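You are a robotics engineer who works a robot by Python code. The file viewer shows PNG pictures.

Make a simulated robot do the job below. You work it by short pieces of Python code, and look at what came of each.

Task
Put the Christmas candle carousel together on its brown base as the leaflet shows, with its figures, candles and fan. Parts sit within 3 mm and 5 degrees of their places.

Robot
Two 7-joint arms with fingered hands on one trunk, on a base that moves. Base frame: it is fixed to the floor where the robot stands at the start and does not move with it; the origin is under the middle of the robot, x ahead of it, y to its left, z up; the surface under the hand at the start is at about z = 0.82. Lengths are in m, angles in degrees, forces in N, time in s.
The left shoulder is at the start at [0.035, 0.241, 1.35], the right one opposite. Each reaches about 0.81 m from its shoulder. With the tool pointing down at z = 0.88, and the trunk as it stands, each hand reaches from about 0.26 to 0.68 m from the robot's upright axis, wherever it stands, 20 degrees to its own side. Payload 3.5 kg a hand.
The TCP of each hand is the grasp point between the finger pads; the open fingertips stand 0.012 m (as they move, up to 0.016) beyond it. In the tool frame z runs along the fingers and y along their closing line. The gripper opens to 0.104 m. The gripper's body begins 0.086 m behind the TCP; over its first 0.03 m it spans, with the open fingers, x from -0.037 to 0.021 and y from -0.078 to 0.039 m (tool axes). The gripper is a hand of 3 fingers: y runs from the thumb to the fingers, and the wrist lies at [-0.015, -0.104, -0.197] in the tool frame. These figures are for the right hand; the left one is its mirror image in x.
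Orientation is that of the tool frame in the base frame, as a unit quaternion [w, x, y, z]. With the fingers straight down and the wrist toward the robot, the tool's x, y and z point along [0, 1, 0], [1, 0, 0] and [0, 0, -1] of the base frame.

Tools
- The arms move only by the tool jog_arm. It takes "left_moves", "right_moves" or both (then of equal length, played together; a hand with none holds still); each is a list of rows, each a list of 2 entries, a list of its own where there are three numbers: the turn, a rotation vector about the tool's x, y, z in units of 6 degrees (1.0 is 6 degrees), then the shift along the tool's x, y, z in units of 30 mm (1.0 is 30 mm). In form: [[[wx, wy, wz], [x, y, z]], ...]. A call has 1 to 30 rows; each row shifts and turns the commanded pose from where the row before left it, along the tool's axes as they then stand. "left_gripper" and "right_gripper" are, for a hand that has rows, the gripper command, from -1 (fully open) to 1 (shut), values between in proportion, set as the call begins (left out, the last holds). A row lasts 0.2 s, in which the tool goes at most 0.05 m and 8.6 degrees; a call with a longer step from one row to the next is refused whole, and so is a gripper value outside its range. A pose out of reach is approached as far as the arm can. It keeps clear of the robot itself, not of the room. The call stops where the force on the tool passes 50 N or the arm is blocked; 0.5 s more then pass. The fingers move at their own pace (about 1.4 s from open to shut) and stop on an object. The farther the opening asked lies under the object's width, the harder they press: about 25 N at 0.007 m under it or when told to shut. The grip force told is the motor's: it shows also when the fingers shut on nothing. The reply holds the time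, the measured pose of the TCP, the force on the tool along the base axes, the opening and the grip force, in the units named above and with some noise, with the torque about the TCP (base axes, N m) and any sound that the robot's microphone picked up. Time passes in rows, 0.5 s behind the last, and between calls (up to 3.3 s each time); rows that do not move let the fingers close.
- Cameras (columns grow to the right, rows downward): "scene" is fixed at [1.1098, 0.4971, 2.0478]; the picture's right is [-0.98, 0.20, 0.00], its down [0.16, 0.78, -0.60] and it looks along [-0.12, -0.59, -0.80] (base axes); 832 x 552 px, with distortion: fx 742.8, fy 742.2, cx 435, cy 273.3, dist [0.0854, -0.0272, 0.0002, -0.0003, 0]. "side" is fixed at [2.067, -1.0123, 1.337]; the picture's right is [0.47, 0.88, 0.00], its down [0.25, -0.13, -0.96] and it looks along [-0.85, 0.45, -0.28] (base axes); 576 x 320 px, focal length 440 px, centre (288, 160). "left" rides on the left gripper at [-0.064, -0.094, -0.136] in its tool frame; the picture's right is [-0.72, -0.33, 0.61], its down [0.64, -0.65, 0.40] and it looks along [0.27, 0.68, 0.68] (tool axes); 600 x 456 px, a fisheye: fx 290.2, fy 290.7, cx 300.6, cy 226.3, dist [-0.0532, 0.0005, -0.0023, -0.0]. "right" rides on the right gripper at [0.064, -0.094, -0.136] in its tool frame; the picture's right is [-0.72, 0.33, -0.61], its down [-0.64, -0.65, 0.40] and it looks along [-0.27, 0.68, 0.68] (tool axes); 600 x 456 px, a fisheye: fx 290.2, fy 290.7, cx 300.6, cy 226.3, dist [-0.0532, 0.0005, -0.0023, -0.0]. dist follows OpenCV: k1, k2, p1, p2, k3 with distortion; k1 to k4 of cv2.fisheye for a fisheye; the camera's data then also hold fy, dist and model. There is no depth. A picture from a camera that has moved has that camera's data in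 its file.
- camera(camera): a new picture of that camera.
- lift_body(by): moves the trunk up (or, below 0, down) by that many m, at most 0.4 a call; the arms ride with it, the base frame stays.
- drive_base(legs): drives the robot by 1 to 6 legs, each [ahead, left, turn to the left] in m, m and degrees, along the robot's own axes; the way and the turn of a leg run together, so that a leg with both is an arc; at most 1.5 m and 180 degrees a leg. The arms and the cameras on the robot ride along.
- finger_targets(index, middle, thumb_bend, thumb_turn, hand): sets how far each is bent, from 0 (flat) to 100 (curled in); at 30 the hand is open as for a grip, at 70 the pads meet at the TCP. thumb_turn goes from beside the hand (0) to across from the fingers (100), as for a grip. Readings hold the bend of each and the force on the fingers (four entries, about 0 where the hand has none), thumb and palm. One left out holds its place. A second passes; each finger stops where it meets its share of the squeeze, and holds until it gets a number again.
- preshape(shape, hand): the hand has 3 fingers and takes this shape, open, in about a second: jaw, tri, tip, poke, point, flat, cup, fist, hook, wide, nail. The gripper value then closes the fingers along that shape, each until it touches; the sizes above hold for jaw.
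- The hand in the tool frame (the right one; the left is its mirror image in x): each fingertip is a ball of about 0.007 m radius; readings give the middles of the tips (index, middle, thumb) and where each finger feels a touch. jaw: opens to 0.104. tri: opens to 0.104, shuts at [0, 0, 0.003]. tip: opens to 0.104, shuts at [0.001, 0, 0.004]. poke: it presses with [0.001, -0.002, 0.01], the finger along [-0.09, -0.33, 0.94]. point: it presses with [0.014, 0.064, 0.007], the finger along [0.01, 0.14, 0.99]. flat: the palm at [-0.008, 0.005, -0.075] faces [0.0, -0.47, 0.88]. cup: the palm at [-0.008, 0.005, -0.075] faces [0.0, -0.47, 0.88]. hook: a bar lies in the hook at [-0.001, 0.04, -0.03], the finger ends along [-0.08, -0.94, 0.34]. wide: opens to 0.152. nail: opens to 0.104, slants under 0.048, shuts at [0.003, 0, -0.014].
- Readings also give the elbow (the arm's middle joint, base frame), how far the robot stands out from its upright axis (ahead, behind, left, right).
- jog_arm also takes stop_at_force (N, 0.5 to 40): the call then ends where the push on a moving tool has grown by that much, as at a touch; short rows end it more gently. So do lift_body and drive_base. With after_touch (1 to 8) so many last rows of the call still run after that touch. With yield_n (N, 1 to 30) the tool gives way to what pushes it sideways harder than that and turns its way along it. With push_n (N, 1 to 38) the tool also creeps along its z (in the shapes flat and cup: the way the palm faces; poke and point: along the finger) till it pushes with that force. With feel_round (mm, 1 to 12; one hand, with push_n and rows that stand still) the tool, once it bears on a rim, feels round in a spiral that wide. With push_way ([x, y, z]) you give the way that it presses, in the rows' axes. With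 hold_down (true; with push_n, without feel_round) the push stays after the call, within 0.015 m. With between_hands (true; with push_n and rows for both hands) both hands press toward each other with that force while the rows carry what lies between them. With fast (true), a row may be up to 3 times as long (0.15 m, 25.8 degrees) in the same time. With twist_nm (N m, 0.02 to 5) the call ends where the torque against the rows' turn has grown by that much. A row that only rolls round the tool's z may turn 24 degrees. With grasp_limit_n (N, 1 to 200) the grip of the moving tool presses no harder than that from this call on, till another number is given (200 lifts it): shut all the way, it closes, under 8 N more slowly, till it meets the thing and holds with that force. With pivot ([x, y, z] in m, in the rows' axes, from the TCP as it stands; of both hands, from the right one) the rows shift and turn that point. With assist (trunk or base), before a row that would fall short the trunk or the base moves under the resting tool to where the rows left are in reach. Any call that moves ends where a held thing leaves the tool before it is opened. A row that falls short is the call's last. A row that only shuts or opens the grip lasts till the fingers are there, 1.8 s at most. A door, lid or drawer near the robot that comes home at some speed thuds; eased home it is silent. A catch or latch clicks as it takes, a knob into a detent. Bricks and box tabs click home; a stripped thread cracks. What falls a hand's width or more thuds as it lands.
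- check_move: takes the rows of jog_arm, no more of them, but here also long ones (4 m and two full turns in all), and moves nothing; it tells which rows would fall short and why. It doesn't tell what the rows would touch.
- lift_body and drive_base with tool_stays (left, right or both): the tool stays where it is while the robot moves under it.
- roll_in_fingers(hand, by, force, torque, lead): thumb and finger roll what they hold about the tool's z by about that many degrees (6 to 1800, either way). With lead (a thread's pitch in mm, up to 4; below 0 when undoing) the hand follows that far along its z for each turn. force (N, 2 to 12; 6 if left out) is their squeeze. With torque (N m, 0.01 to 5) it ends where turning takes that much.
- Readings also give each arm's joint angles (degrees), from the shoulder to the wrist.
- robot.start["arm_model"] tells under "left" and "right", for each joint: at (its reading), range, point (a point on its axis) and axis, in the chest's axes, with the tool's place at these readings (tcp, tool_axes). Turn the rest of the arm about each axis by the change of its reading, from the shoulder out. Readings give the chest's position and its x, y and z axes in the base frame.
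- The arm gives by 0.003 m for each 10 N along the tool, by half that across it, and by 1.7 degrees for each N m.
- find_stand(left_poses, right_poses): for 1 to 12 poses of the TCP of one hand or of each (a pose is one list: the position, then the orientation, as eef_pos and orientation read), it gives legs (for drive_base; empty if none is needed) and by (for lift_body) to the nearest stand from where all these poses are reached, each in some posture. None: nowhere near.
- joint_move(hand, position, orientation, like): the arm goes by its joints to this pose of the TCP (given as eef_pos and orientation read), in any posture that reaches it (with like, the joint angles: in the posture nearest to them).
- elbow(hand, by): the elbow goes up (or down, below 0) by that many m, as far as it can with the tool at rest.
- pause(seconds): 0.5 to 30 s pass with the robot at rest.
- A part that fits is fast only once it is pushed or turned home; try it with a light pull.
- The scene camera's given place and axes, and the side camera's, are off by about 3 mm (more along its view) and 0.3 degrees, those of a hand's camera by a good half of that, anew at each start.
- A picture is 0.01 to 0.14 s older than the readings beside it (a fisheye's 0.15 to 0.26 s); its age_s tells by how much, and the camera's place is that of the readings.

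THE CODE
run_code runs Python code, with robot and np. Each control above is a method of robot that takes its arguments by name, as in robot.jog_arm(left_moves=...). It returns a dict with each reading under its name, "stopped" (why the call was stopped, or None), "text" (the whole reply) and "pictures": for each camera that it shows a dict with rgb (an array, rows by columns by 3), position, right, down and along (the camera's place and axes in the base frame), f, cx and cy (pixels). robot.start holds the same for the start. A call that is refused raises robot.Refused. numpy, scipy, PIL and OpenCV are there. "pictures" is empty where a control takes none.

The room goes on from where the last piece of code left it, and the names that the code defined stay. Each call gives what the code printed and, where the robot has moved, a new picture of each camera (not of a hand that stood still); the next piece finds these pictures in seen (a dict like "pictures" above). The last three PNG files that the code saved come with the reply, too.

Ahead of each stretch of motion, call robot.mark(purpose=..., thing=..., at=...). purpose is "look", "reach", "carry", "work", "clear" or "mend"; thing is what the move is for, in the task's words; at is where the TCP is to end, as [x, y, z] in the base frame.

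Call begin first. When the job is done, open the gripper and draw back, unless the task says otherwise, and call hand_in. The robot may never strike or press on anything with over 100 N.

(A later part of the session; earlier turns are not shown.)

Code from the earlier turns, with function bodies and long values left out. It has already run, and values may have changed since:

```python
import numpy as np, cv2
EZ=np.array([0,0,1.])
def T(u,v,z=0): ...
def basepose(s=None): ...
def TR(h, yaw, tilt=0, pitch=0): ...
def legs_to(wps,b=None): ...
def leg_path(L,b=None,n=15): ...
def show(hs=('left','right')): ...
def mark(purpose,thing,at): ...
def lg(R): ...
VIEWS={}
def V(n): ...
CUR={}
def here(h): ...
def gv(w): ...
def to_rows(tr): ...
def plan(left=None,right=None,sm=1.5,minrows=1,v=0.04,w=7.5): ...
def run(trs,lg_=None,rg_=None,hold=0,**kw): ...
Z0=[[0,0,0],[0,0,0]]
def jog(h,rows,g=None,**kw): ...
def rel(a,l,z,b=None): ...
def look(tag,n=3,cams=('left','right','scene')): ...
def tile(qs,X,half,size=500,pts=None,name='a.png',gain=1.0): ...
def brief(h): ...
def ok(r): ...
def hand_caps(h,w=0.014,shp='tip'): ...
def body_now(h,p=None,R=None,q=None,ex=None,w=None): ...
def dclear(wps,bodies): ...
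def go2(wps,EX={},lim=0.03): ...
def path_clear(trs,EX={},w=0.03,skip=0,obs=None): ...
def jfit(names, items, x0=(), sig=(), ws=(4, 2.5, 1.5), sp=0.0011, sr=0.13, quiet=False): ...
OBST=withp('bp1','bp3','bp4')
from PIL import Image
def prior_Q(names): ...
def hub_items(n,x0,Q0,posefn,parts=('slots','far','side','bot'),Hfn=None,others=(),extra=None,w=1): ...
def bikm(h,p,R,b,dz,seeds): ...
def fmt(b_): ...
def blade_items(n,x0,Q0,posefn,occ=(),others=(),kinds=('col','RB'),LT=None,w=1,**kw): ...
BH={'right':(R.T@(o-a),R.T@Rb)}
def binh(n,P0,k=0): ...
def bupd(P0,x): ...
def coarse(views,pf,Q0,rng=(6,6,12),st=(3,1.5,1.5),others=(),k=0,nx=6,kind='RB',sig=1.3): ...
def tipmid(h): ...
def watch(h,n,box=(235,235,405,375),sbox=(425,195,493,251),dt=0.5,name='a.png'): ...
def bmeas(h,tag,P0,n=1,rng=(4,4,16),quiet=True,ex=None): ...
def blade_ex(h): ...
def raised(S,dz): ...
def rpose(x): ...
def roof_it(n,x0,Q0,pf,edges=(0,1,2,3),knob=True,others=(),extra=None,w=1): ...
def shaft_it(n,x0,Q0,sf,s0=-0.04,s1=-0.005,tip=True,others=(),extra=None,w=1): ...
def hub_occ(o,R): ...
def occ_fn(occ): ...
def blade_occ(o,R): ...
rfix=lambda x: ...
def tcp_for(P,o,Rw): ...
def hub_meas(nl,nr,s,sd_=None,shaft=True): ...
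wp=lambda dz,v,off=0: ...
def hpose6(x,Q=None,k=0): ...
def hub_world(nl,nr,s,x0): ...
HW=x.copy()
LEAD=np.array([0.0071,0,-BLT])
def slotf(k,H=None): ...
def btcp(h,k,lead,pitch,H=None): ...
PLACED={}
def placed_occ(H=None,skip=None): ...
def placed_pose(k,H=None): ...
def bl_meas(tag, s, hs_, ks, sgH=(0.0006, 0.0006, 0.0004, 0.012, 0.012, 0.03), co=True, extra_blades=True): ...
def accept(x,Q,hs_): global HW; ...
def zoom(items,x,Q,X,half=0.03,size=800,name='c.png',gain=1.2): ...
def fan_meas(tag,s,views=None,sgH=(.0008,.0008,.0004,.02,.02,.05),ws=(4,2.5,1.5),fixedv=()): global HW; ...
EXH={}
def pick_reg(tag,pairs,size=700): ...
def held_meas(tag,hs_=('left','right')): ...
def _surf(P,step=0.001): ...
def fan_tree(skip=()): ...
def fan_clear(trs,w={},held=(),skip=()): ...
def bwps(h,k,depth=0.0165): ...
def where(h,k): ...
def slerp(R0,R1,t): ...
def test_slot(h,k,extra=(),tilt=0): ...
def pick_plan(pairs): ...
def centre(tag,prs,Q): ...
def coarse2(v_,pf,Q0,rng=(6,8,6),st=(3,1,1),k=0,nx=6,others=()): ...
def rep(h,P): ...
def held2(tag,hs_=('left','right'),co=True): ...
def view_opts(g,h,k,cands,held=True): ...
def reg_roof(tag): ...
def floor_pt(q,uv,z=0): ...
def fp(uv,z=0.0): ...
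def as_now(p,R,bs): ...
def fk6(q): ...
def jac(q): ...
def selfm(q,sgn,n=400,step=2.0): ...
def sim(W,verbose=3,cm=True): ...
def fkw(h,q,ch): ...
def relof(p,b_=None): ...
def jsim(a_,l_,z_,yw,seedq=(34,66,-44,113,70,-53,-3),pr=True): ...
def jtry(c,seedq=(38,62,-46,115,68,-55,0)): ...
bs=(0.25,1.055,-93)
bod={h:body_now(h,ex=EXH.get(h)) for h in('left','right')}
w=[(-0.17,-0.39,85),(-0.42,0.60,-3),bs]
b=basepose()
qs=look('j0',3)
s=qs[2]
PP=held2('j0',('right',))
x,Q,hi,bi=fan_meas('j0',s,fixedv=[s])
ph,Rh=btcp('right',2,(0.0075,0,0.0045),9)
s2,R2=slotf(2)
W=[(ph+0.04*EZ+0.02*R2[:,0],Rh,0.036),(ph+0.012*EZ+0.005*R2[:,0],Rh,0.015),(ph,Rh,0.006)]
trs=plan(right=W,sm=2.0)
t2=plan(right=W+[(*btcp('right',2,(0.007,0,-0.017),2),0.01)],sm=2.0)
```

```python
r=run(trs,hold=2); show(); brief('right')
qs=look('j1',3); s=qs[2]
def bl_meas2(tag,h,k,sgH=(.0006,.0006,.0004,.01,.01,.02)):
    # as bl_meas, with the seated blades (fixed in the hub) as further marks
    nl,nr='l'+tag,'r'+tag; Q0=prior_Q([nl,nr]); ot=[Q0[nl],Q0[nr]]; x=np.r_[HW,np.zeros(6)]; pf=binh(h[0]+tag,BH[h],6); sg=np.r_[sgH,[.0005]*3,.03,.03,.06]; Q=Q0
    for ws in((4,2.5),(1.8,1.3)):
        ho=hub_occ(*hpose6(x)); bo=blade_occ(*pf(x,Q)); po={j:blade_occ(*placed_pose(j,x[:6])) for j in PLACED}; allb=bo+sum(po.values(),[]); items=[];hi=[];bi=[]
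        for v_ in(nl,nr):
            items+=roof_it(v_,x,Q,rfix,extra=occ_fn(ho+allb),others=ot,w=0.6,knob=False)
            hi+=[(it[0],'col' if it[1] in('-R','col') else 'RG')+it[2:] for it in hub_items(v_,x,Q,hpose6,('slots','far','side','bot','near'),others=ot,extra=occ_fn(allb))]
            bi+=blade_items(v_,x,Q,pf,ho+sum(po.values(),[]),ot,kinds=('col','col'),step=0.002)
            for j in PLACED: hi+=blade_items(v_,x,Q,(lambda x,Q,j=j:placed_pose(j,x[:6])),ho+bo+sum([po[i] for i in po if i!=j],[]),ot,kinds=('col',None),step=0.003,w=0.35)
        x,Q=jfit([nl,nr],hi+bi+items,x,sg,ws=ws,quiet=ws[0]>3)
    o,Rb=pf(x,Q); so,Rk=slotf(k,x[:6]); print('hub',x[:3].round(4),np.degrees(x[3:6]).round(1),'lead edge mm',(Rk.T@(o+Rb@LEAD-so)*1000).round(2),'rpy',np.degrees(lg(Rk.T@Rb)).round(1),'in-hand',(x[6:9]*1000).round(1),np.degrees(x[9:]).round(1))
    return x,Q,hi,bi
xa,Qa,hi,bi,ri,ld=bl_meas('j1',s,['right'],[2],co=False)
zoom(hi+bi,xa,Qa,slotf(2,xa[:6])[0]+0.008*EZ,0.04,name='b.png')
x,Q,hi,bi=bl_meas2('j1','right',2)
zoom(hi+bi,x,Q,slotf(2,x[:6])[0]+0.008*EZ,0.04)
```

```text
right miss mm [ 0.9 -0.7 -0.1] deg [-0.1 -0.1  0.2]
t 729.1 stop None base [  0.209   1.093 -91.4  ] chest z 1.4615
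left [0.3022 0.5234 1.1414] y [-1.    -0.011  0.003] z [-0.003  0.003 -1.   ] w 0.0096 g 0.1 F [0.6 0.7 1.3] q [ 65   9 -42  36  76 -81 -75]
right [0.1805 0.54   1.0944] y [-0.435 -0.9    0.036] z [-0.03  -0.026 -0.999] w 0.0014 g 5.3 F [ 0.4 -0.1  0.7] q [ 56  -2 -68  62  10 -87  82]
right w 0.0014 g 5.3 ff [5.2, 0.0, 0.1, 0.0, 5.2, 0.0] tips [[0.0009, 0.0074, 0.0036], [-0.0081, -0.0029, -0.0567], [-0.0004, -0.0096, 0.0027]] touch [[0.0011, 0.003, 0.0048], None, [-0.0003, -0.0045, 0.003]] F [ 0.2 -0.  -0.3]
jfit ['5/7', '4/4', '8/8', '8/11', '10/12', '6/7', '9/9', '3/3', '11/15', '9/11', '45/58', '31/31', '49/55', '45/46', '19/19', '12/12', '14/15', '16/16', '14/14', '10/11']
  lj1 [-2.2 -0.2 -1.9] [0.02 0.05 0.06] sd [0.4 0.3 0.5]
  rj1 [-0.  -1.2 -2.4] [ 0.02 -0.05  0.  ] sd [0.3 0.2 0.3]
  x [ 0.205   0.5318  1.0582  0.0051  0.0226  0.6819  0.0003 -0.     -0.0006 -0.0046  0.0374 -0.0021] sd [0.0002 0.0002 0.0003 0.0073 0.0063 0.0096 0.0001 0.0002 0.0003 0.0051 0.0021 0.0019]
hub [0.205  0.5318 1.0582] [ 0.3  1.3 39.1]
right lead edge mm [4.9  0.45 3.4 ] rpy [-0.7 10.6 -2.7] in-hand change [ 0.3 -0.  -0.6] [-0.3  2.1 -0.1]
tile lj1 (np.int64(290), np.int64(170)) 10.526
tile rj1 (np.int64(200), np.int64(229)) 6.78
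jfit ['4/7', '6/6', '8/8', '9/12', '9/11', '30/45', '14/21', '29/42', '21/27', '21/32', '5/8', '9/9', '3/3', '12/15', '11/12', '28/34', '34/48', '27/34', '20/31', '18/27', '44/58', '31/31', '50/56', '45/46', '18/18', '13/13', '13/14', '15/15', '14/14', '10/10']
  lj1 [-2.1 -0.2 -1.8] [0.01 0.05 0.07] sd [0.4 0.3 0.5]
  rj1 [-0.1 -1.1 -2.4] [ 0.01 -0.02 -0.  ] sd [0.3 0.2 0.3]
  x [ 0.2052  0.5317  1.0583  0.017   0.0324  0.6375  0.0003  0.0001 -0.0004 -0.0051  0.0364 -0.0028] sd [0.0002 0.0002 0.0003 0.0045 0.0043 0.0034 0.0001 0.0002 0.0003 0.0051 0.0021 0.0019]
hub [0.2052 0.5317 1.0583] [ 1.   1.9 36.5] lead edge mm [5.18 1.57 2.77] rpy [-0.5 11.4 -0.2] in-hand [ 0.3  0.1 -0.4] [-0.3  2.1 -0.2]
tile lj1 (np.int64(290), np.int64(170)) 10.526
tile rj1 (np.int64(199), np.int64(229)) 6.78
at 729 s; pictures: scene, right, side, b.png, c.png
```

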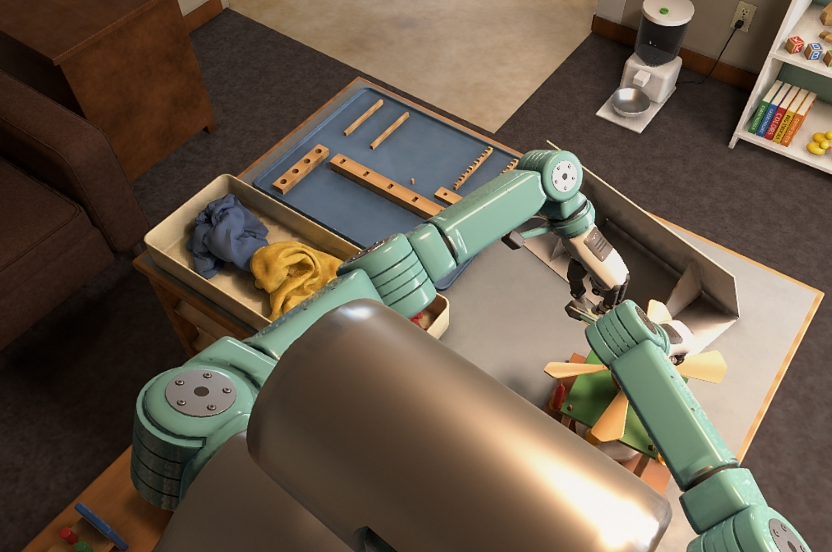

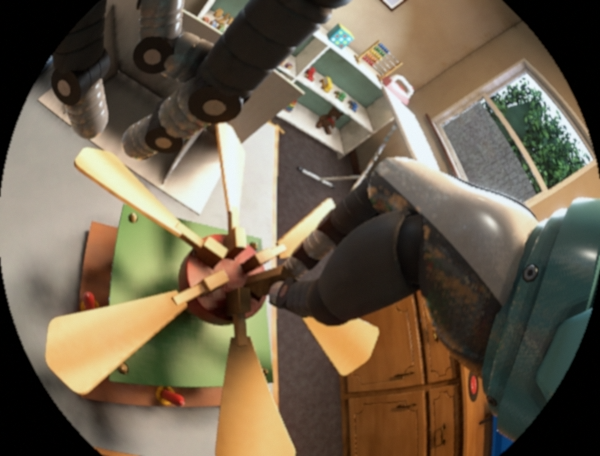

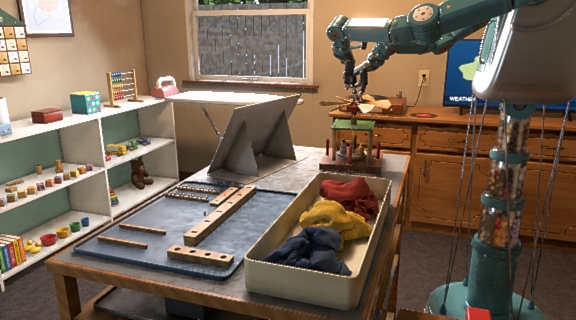

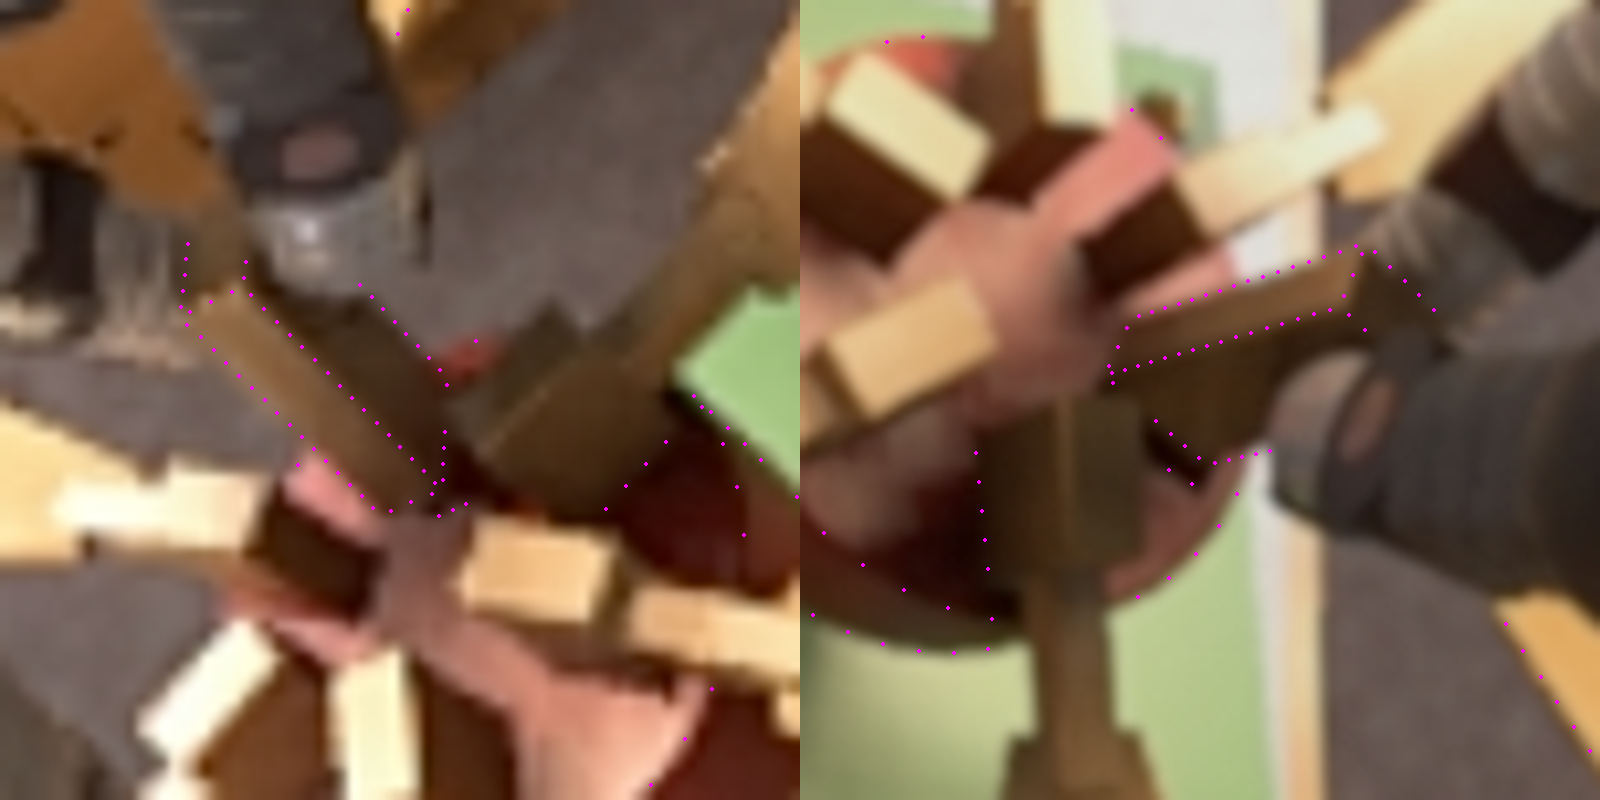

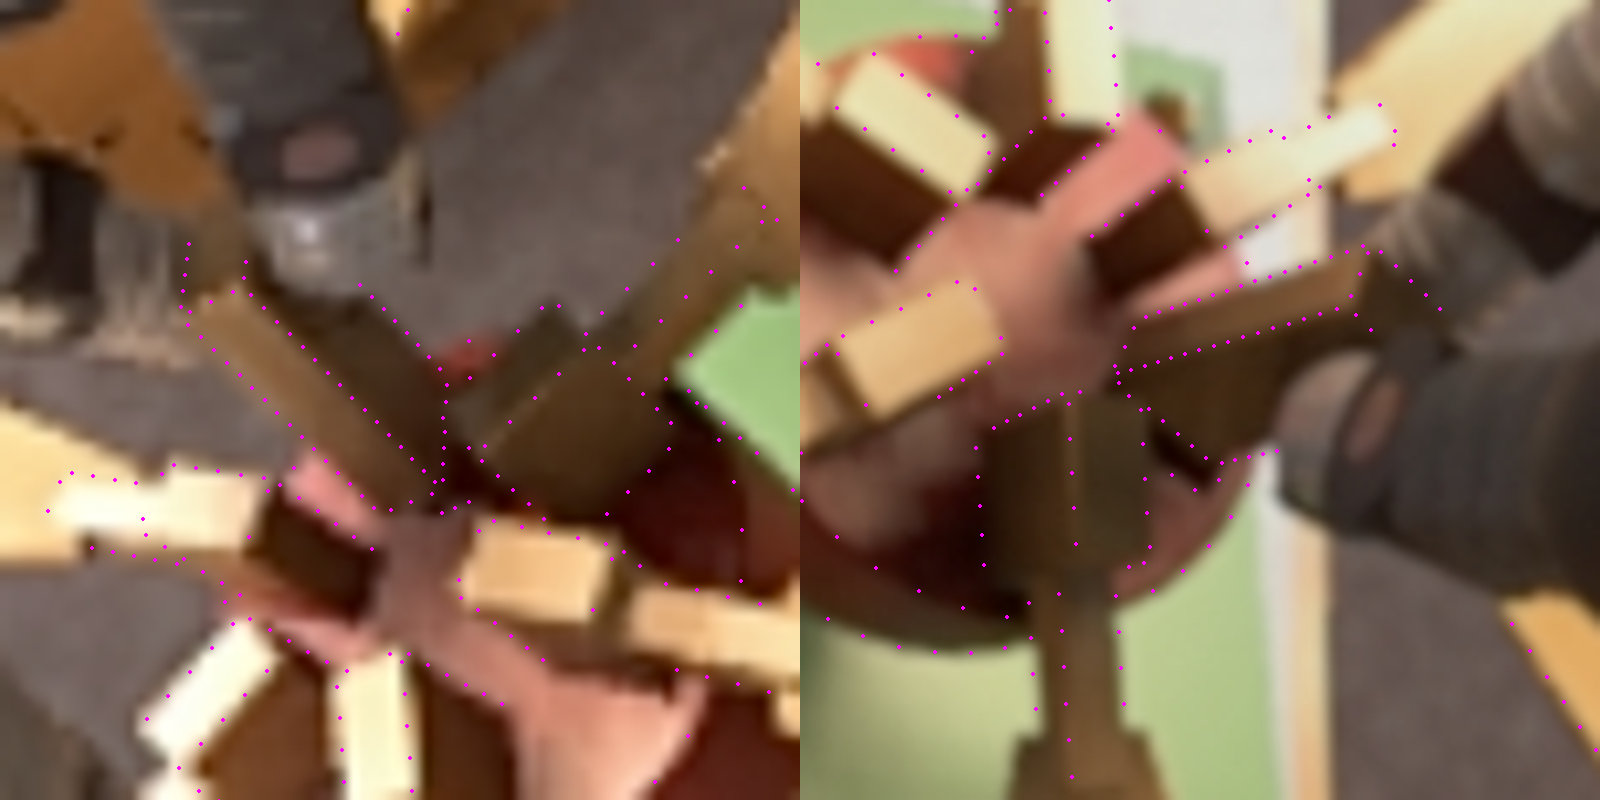

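```python
look('j1b',6,('left','right'))
def slot_pts(k,H):
    so,Rk=slotf(k,H); a_,b_=0.00775,0.0042; t=np.linspace(-1,1,9); t2=np.linspace(-1,1,5)
    return so+np.vstack([np.c_[a_*t,np.full(9,sg_*b_),np.zeros(9)] for sg_ in(-1,1)]+[np.c_[np.full(5,sg_*a_),b_*t2,np.zeros(5)] for sg_ in(-1,1)])@Rk.T
rows=[]
for xx,QQ in((xa,Qa),(x,Q)):
    ts=[]
    for n in('lj1','rj1'):
        q=dict(QQ[n]); q['rgb']=(255*(VIEWS[n+'b']['p']['rgb']/255.)**0.55).astype(np.uint8)
        tile([q],slotf(2,x[:6])[0],0.018,600,slot_pts(2,xx[:6]),'a.png',1.15); ts.append(np.array(Image.open('a.png')))
    rows.append(np.hstack(ts))
Image.fromarray(np.vstack(rows)).save('a.png')
```

```text
tile lj1 (np.int64(315), np.int64(194)) 17.647
tile rj1 (np.int64(226), np.int64(265)) 11.538
tile lj1 (np.int64(315), np.int64(194)) 17.647
tile rj1 (np.int64(226), np.int64(265)) 11.538
at 729 s; pictures: a.png
```

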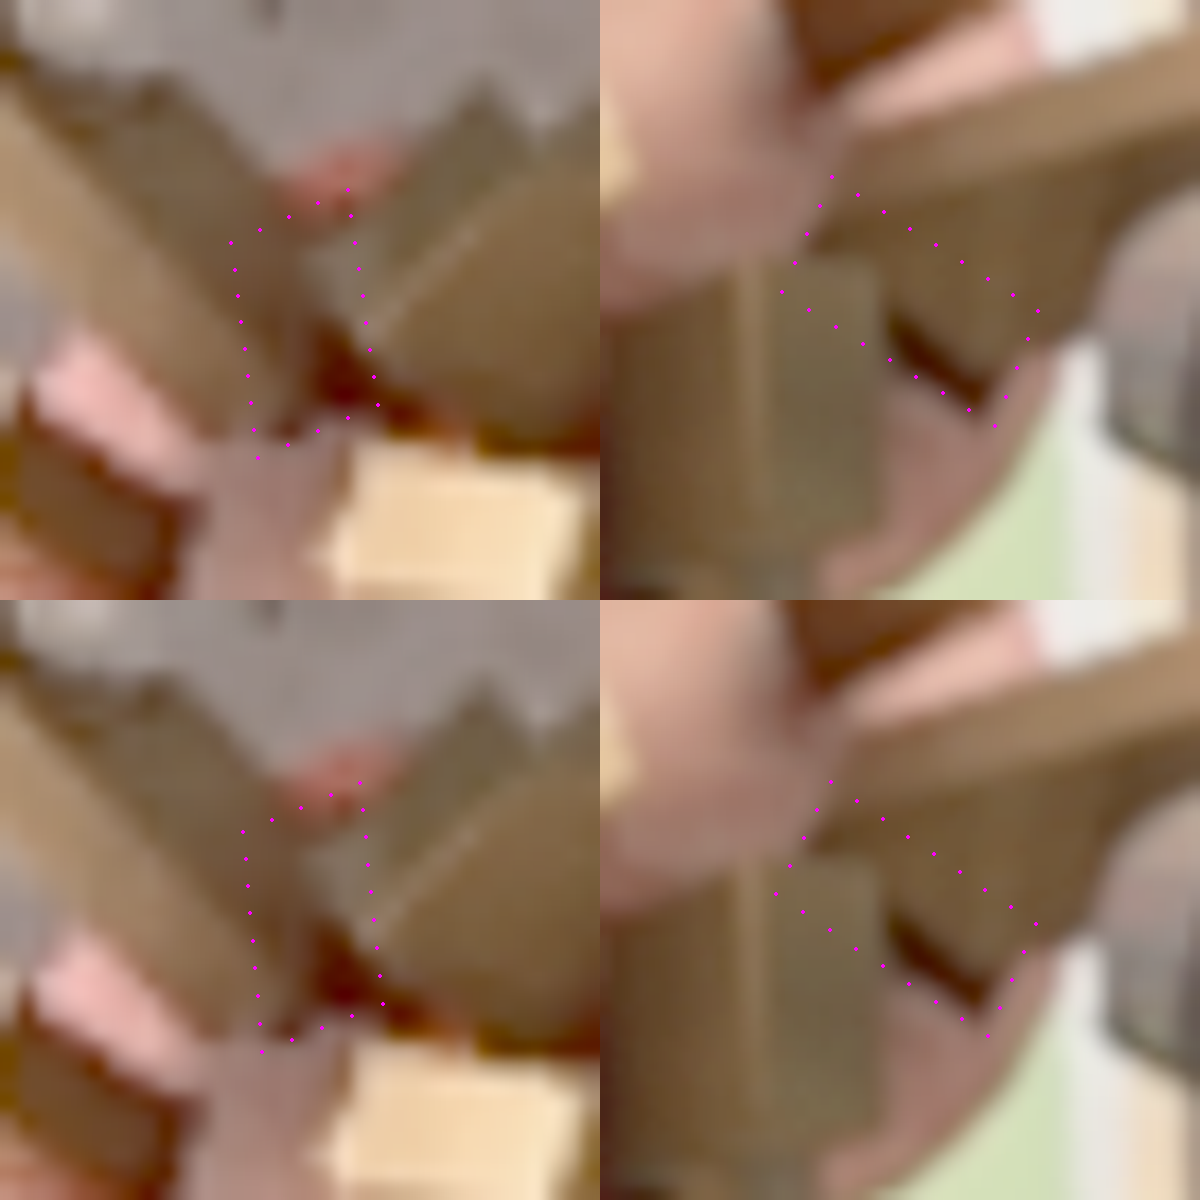

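```python
x_=x.copy(); x_[5]+=np.radians(0.5)
accept(x_,Q,['right']); EXH['right']=blade_ex('right'); rep('right',BH['right'])
a,R=CUR['right']; so,Rk=slotf(2); print((Rk.T@(a+R@(BH['right'][0]+BH['right'][1]@LEAD)-so)*1000).round(2))
test_slot('right',2)
t=fan_tree()
for nm,(pe,Re) in dict(last=btcp('right',2,(0.0069,0,-0.015),2),last4=btcp('right',2,(0.0066,0,-0.015),4)).items():
    C=hand_caps('right',0.003,'tip'); C[:,1]-=0.001; d=t.query(pe+C[:,:3]@Re.T)[0]-C[:,3]; print(nm,[(C[j].round(4).tolist(),round(d[j]*1000,1)) for j in d.argsort()[:3]])
trs=plan(right=bwps('right',2),sm=0.7); fan_clear(trs,held=('right',)); print(robot.check_move(right_moves=to_rows(trs['right']))['text'].split('\n')[0])
```

```text
right rpy [-3.  10.2  2.1] pinch pt [-0.6 -1.9  2.5] front foot [ 1.9 -3.3 30.5]
[5.2  1.35 2.77]
right 2 [('idx -0.9', 'thumb 2.3'), ('idx -1.7', 'thumb 0.9')]
last [([0.003, 0.0165, -0.007, 0.0078], np.float64(-0.7)), ([0.003, 0.0165, -0.007, 0.0078], np.float64(-0.7)), ([0.002, 0.0135, -0.0033, 0.0075], np.float64(0.0))]
last4 [([0.003, 0.0165, -0.007, 0.0078], np.float64(0.1)), ([0.003, 0.0165, -0.007, 0.0078], np.float64(0.1)), ([0.002, 0.0135, -0.0033, 0.0075], np.float64(0.8))]
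right fan 11/3 11/4 10/5 10/5 9/5 9/5 9/5 8/5 8/5 7/5 5/5 4/5 3/5 1/4 0/4 -1/4 -2/4
every row is in reach
at 729 s; pictures: scene, side
```

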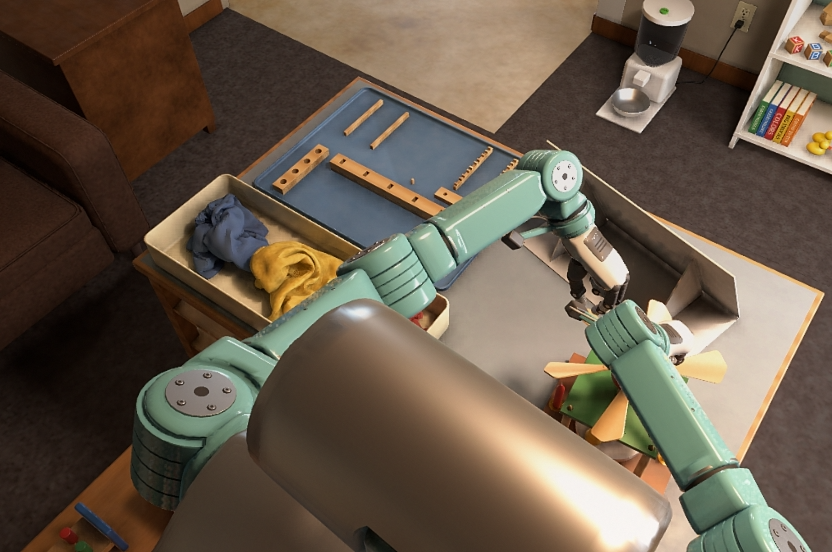

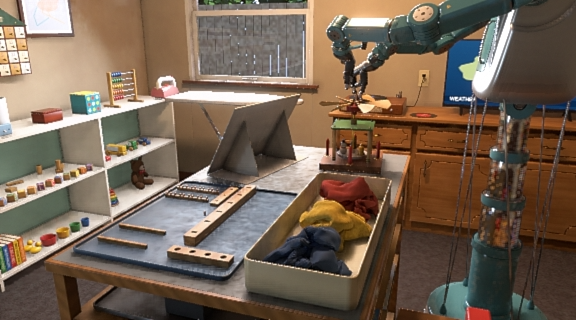

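```python
Wp=[((0.0063,0,0.0013),9.5,0.0010),((0.0064,0,-0.0014),8,0.0008),((0.0071,0,-0.0036),6,0.0008),((0.0070,0,-0.008),3.5,0.0018),((0.0067,0,-0.0165),3,0.0022)]
trs=plan(right=[(*btcp('right',2,ld_,pt),v) for ld_,pt,v in Wp],sm=0.7)
r=run(trs,hold=2,stop_at_force=1.5); show(['right']); brief('right'); where('right',2)
qs=look('j2',2); s=qs[2]; tile(qs[:2],slotf(2)[0]+0.008*EZ,0.04,700,None,'a.png',1.5)
```

```text
right miss mm [0.1 2.1 0.9] deg [-0.1  0.1 -0.1]
t 732.9 stop None base [  0.209   1.093 -91.4  ] chest z 1.461
right [0.1828 0.5413 1.0742] y [-0.421 -0.906  0.053] z [-0.168  0.021 -0.986] w 0.0014 g 4.9 F [0.2 0.5 1.8] q [ 64  -9 -85  47  23 -84  85]
right w 0.0014 g 4.9 ff [5.3, 0.0, 0.0, 0.0, 5.3, 0.0] tips [[0.0009, 0.0074, 0.0036], [-0.0081, -0.0029, -0.0567], [-0.0004, -0.0096, 0.0027]] touch [[0.0008, 0.0028, 0.004], None, [0.0013, -0.0056, 0.0027]] F [ 0.2 -0.1  0.5]
by reading: lead [  7.5  -1.9 -15.6]
tile lj2 (np.int64(290), np.int64(170)) 9.211
tile rj2 (np.int64(215), np.int64(214)) 5.556
at 733 s; pictures: scene, right, side, a.png
```

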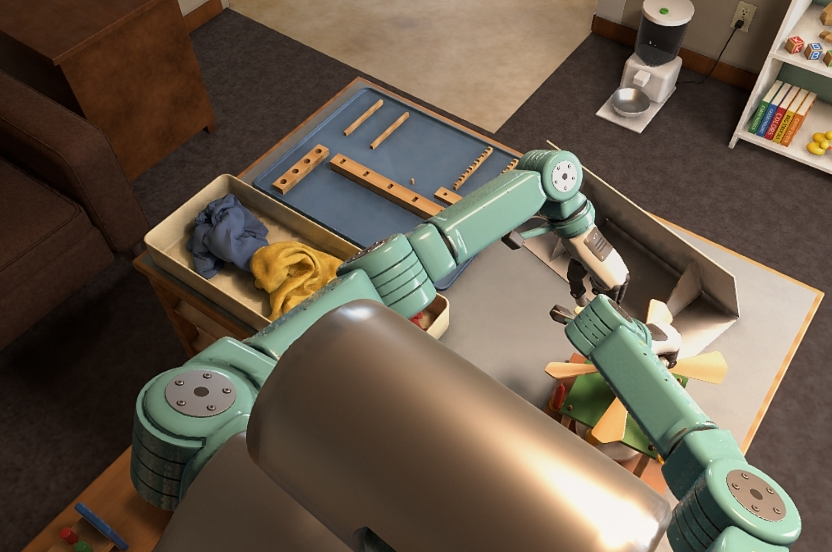

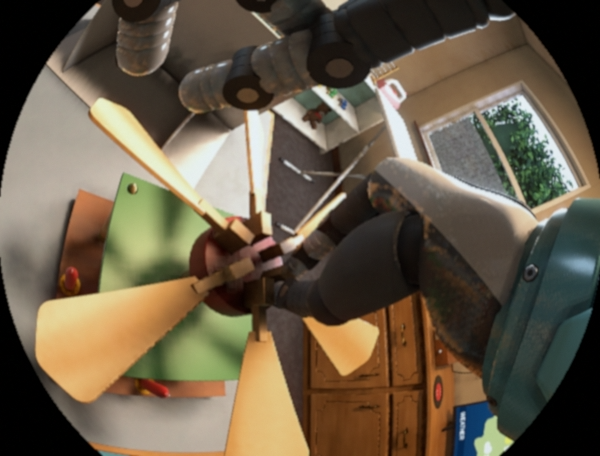

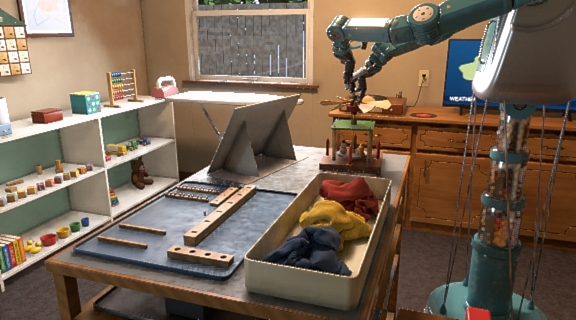

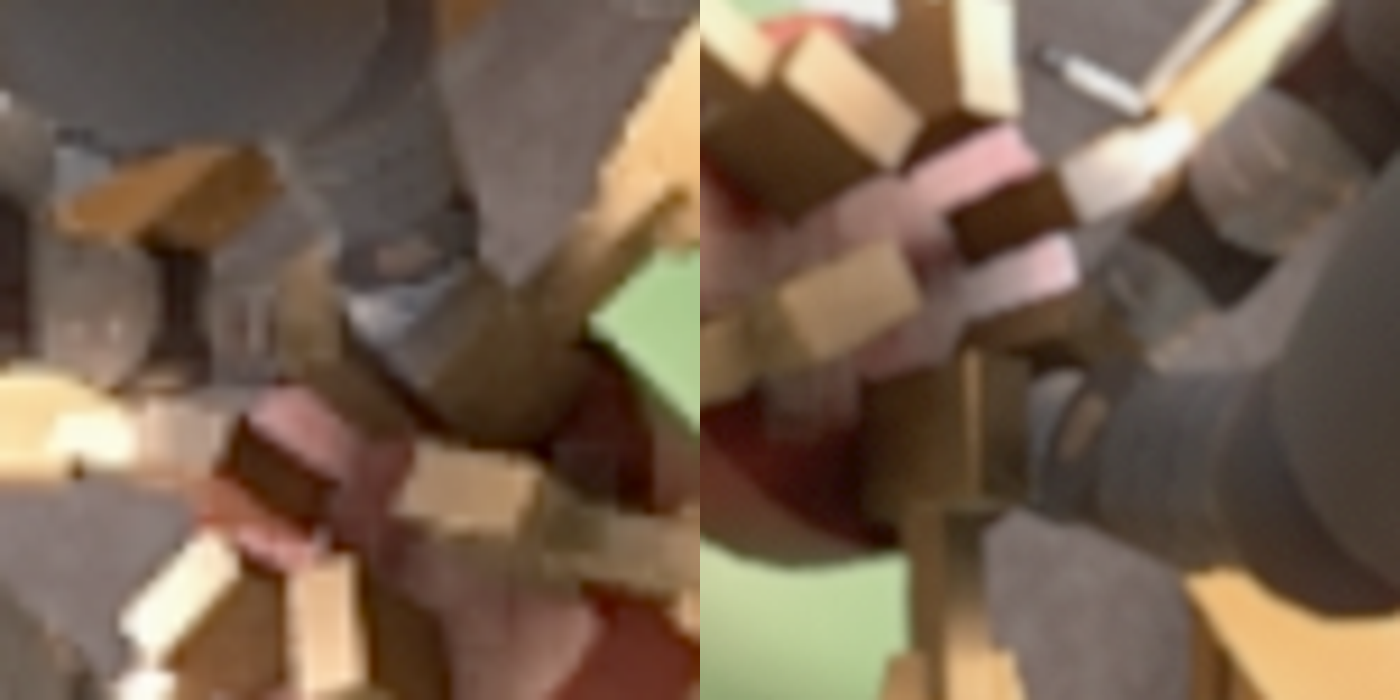

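```python
PLACED[2]=np.array([0.001,0,0.0015,0,0.04,0])
qs=look('j2',4); s=qs[2]
x,Q,hi,bi=fan_meas('j2',s,fixedv=[]); zoom(hi+bi,x,Q,hpose6(x)[0]+0.005*EZ,0.06,gain=1.5)
a,R=CUR['right']; so,Rk=slotf(2); print('held lead',(Rk.T@(a+R@(BH['right'][0]+BH['right'][1]@LEAD)-so)*1000).round(2))
```

```text
Traceback (most recent call last):
  File "code230", line 38, in hub_items
    fn=(lambda x,q,Q,p_=p_:hub_pts(q,*posefn(x,Q),p_,None if Hfn is None else Hfn(x))); f2,k=sub(fn,x0,Q0,n,others,extra)
                                                                                             ~~~^^^^^^^^^^^^^^^^^^^^^^^^^
  File "code230", line 27, in sub
    q=Q0[n] if isinstance(n,str) else n; P=fn(x0,q,Q0)[0]; k=seen_mask(q,P,others)
                                           ~~^^^^^^^^^
  File "code230", line 38, in <lambda>
    fn=(lambda x,q,Q,p_=p_:hub_pts(q,*posefn(x,Q),p_,None if Hfn is None else Hfn(x))); f2,k=sub(fn,x0,Q0,n,others,extra)
                           ~~~~~~~^^^^^^^^^^^^^^^^^^^^^^^^^^^^^^^^^^^^^^^^^^^^^^^^^^^
  File "code230", line 16, in hub_pts
    if part=='slots': return cat(*[slot_pts(o,R,k,H) for k in range(6)])
                                   ~~~~~~~~^^^^^^^^^
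TypeError: slot_pts() takes 2 positional arguments but 4 were given
at 733 s; pictures: none, as the robot has not moved
```

```python
import linecache,ast
my_slot_pts=slot_pts; found=[]
for nm in list(linecache.cache):
    if nm.startswith('code'):
        src_=''.join(linecache.getlines(nm))
        if 'def slot_pts(o' in src_:
            for nd in ast.parse(src_).body:
                if isinstance(nd,ast.FunctionDef) and nd.name=='slot_pts': found.append((int(nm[4:]),ast.get_source_segment(src_,nd)))
found.sort(); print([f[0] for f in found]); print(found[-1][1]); exec(found[-1][1],globals())
x,Q,hi,bi=fan_meas('j2',s,fixedv=[]); zoom(hi+bi,x,Q,hpose6(x)[0]+0.005*EZ,0.06,gain=1.5)
a,R=CUR['right']; so,Rk=slotf(2); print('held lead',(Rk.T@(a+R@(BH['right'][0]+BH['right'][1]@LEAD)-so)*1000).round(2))
```

```text
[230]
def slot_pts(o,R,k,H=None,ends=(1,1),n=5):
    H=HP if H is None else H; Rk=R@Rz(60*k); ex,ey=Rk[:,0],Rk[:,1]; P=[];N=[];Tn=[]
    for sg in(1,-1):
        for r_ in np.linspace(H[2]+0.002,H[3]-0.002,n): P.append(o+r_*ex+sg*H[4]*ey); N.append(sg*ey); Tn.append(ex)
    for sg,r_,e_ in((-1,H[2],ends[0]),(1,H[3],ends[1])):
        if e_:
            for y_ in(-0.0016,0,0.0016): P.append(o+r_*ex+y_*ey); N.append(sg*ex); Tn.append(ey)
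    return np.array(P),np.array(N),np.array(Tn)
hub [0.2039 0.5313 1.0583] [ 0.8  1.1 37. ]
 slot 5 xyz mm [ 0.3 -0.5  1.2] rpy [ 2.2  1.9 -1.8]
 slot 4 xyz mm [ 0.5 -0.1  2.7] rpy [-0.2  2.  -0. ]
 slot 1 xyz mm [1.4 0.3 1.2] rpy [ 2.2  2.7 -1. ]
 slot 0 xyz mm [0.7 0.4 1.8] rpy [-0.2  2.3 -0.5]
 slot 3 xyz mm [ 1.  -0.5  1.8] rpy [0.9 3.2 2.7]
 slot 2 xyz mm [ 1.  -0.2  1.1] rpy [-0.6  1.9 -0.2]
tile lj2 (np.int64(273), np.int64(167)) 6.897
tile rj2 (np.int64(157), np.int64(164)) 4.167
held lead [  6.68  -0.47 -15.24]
at 733 s; pictures: c.png
```

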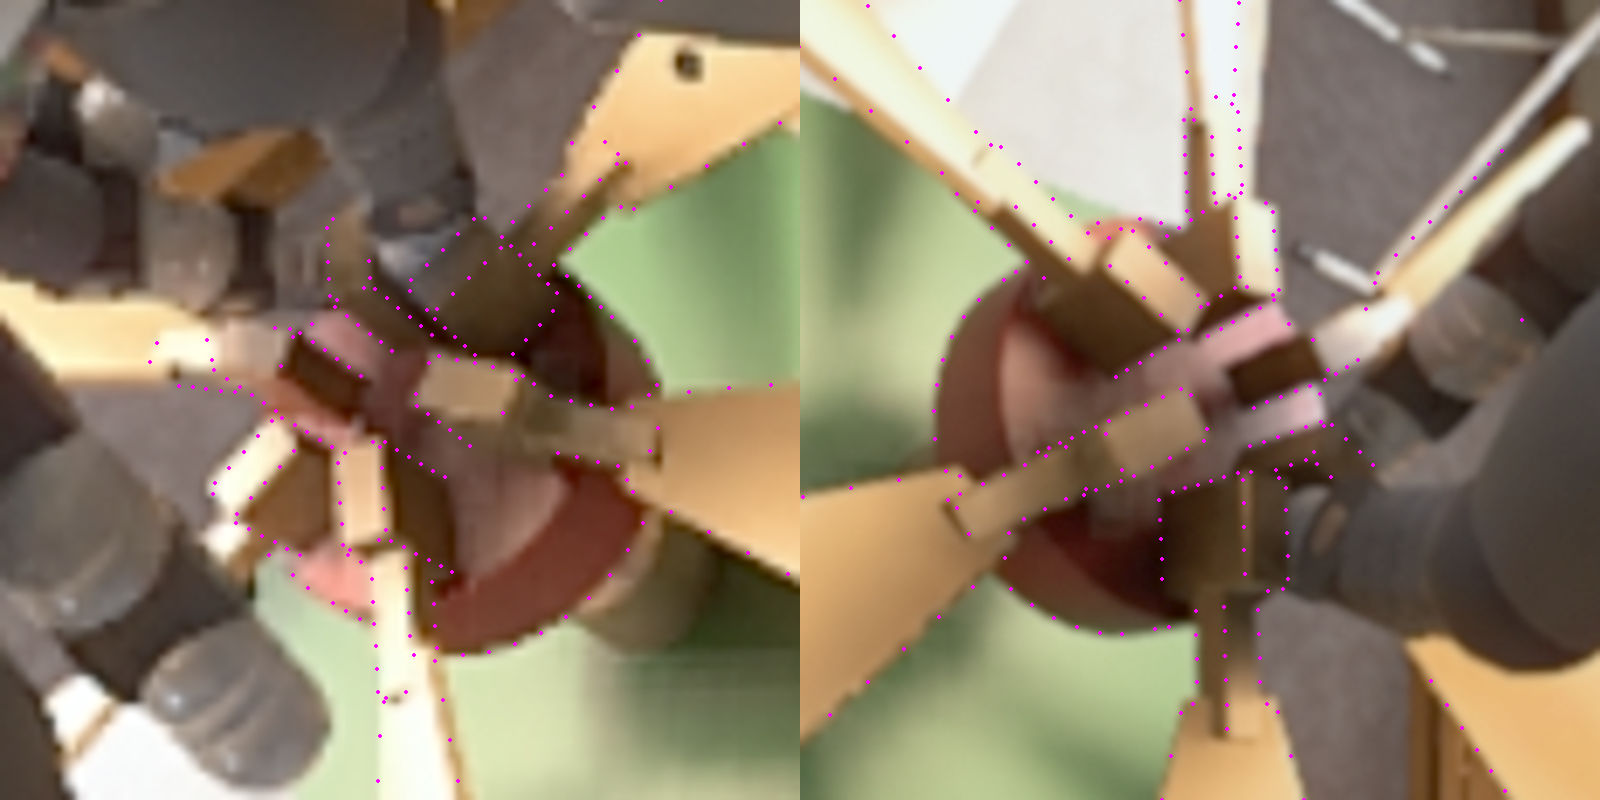

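```python
mark('clear','blade',rel(0.40,-0.2,1.16))
r=jog('right',[Z0,Z0,Z0],gv(0.009)); brief('right'); EXH.pop('right',None)
qs=look('j3',4); s=qs[2]
x,Q,hi,bi=fan_meas('j3',s,fixedv=[]); zoom(hi+bi,x,Q,hpose6(x)[0]+0.005*EZ,0.13,gain=1.3)
```

```text
right w 0.0062 g 0.1 ff [0.1, 0.1, 0.0, 0.0, 0.0, 0.1] tips [[0.0005, 0.0105, 0.0056], [-0.0081, -0.0029, -0.0567], [0.0002, -0.0142, 0.0027]] touch None F [ 0.1 -0.1  0.3]
hub [0.2048 0.5318 1.0582] [ 1.1  1.4 36.5]
 slot 5 xyz mm [ 0.3 -0.4  0.7] rpy [ 1.4  1.8 -1.1]
 slot 4 xyz mm [ 0.7 -0.   2.4] rpy [ 0.2  4.1 -4.7]
 slot 1 xyz mm [1.2 0.1 0.3] rpy [ 4.1  2.6 -1.1]
 slot 0 xyz mm [1.2 0.7 1.5] rpy [ 0.4  2.9 -0.5]
 slot 3 xyz mm [ 1.1 -0.4  1.6] rpy [-0.4  4.7  2.8]
 slot 2 xyz mm [ 1.7 -0.2  1.3] rpy [-0.1  3.   0.3]
tile lj3 (np.int64(213), np.int64(106)) 3.361
tile rj3 (np.int64(69), np.int64(78)) 2.186
at 735 s; pictures: scene, right, side, c.png
```

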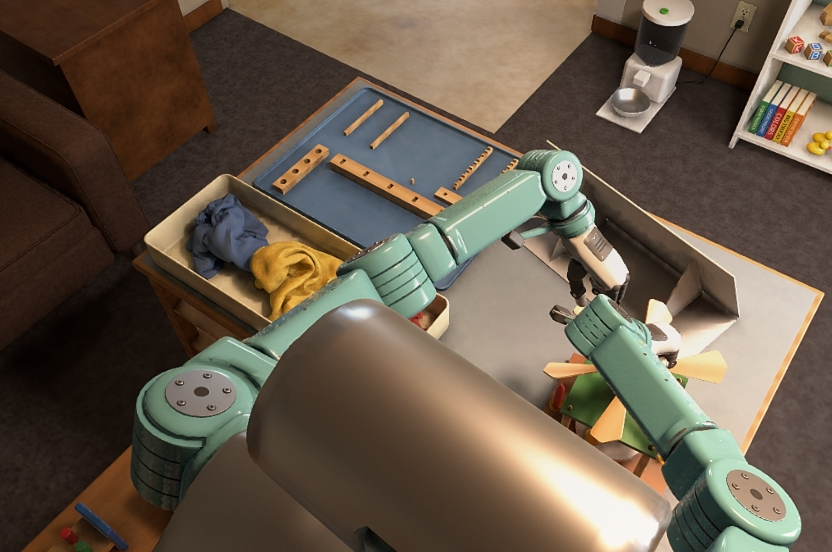

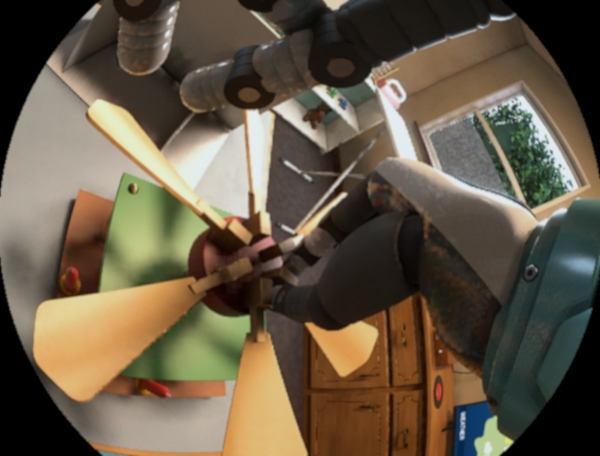

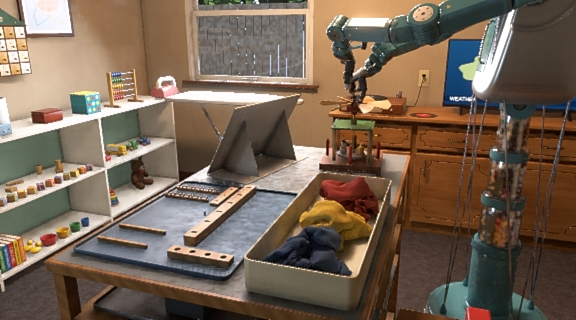

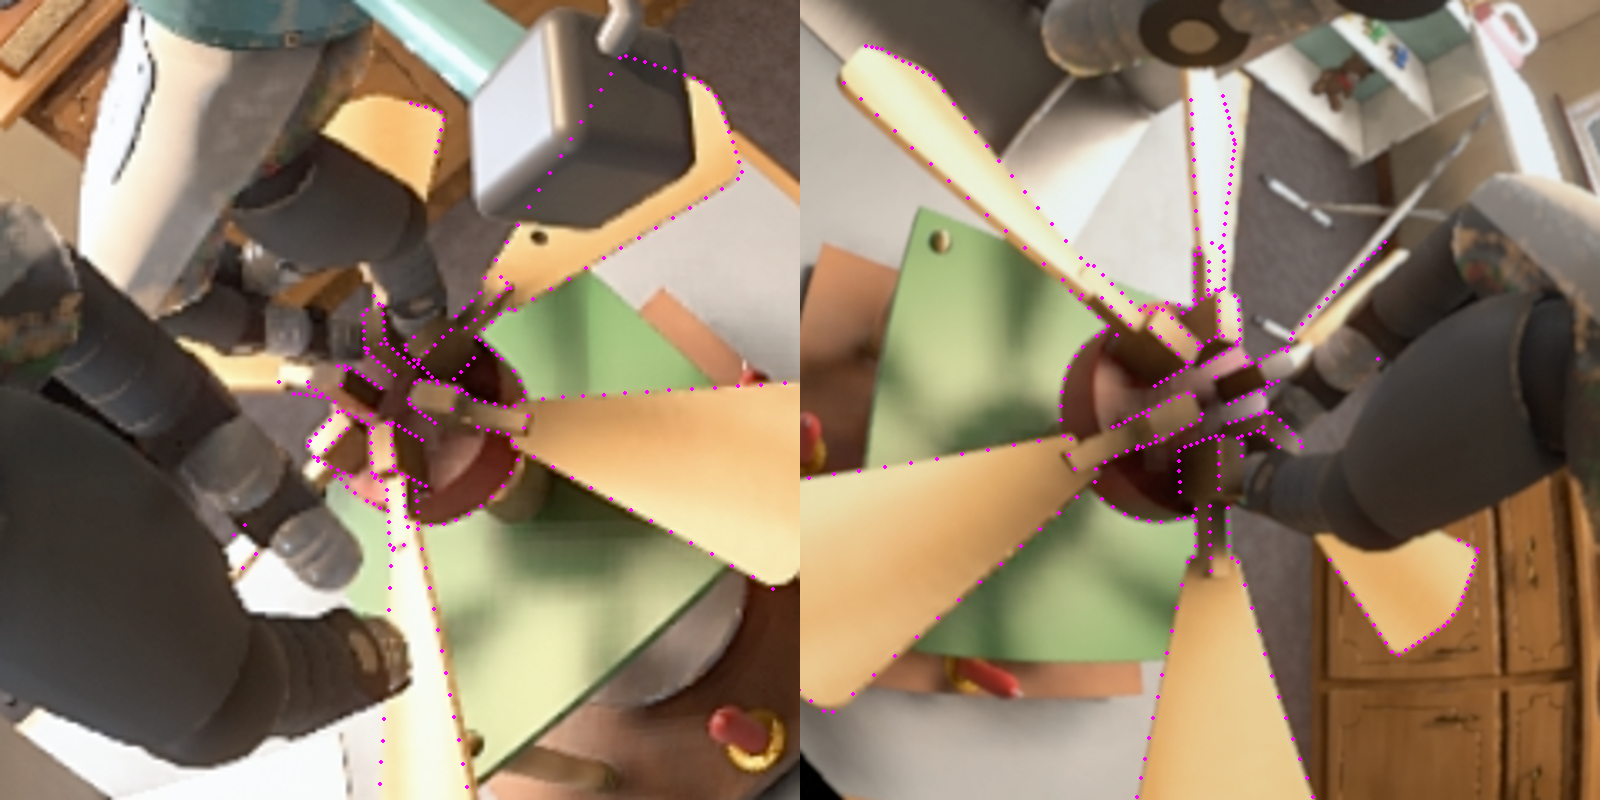

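```python
PLACED[3]=np.array([0.001,0,0.0016,0,0.045,0]); PLACED[4]=np.array([0.001,0,0.0018,0,0.045,0]); PLACED[1]=np.array([0.001,0,0.0014,0.01,0.045,0]); PLACED[5]=np.array([0.001,0,0.0014,0.01,0.04,0])
b=basepose(); pr,Rr=here('right'); s2,R2=slotf(2); cr=rel(0.44,-0.19,1.15); RCr=TR('right',b[2]+38,0); cl=rel(0.44,0.21,1.15); RCl=TR('left',b[2]-45,0)
p1=pr+0.055*EZ+0.02*R2[:,0]; R1_=slerp(Rr,RCr,0.08)
t1=plan(right=[(pr+0.026*R2[:,2]+0.005*R2[:,0],Rr,0.009),(p1,R1_,0.025)],sm=1.0); path_clear(t1,w=0.008); fan_clear(t1,w={'right':0.008})
CUR['right']=(p1,R1_); t2=plan(right=[(cr,RCr)],left=[(cl,RCl)]); CUR['right']=(pr,Rr)
path_clear(t2,w=0.104); fan_clear(t2,w={'right':0.104,'left':0.104})
```

```text
right ik 0.0000 margin 14 j2 [ 68   2 -83  68  27 -91  82] hub:5 hub:9 hub:16 hub:24 hub:33 hub:52 hub:62
hands 0.03
right fan -2 -2 0 7 16 35 46
left ik 0.0000 margin 31 j2 [ 28  44 -28 111  58 -73  -8] hub:72 hub:73 hub:76 hub:82 hub:90 hub:101 hub:114 hub:128 hub:142 hub:156 hub:161
right ik 0.0000 margin 24 j6 [ 68  58 -85 115  58 -48  26] hub:71 hub:76 hub:80 hub:86 hub:94 hub:104 hub:116 hub:129 hub:142 hub:156 hub:162
hands 0.048
left fan 55 57 62 68 72 74 76 78 82 88 90
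right fan 42 43 49 60 55 52 51 55 65 77 82
at 735 s; pictures: none, as the robot has not moved
```

```python
mark('clear','carousel',cr)
r=run(t1); ok(r); brief('right')
t2=plan(right=[(cr,RCr)],left=[(cl,RCl)])
r=run(t2,lg_=-1.0,rg_=-1.0,hold=2); show()
qs=look('k0',5); s=qs[2]
tile(qs,T(0.204,0.532,0.97),0.19,640,None,'a.png',1.2)
```

```text
right miss mm [1.3 0.9 1.2] deg [ 0.1 -0.3 -0.2]
right w 0.0069 g 0.1 ff [0.1, 0.0, 0.0, 0.0, 0.0, 0.0] tips [[0.0007, 0.0123, 0.005], [-0.0089, -0.0041, -0.0477], [-0.0002, -0.0129, 0.0028]] touch None F [-0.2  0.4 -0.9]
left miss mm [ 2.1 -0.9  0.6] deg [-0.1 -0.1  0.2]
right miss mm [-1.2 -0.1 -0.7] deg [-0.2  0.   0.2]
t 738.8 stop None base [  0.209   1.093 -91.4  ] chest z 1.4613
left [0.4099 0.6467 1.1506] y [-0.722 -0.692 -0.   ] z [ 0.002 -0.002 -1.   ] w 0.1042 g 0.0 F [ 0.1  0.6 -0.7] q [ 28  45 -30 112  59 -72  -7]
right [0.0067 0.6572 1.1493] y [ 0.599 -0.8    0.002] z [-0.    -0.003 -1.   ] w 0.0924 g 0.0 F [-0.   0.1  0.3] q [ 68  58 -84 115  58 -48  25]
tile lk0 (np.int64(246), np.int64(64)) 2.883
tile rk0 (np.int64(115), np.int64(49)) 2.759
tile sk0 (np.int64(491), np.int64(265)) 2.424
at 743 s; pictures: scene, right, left, side, a.png
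```

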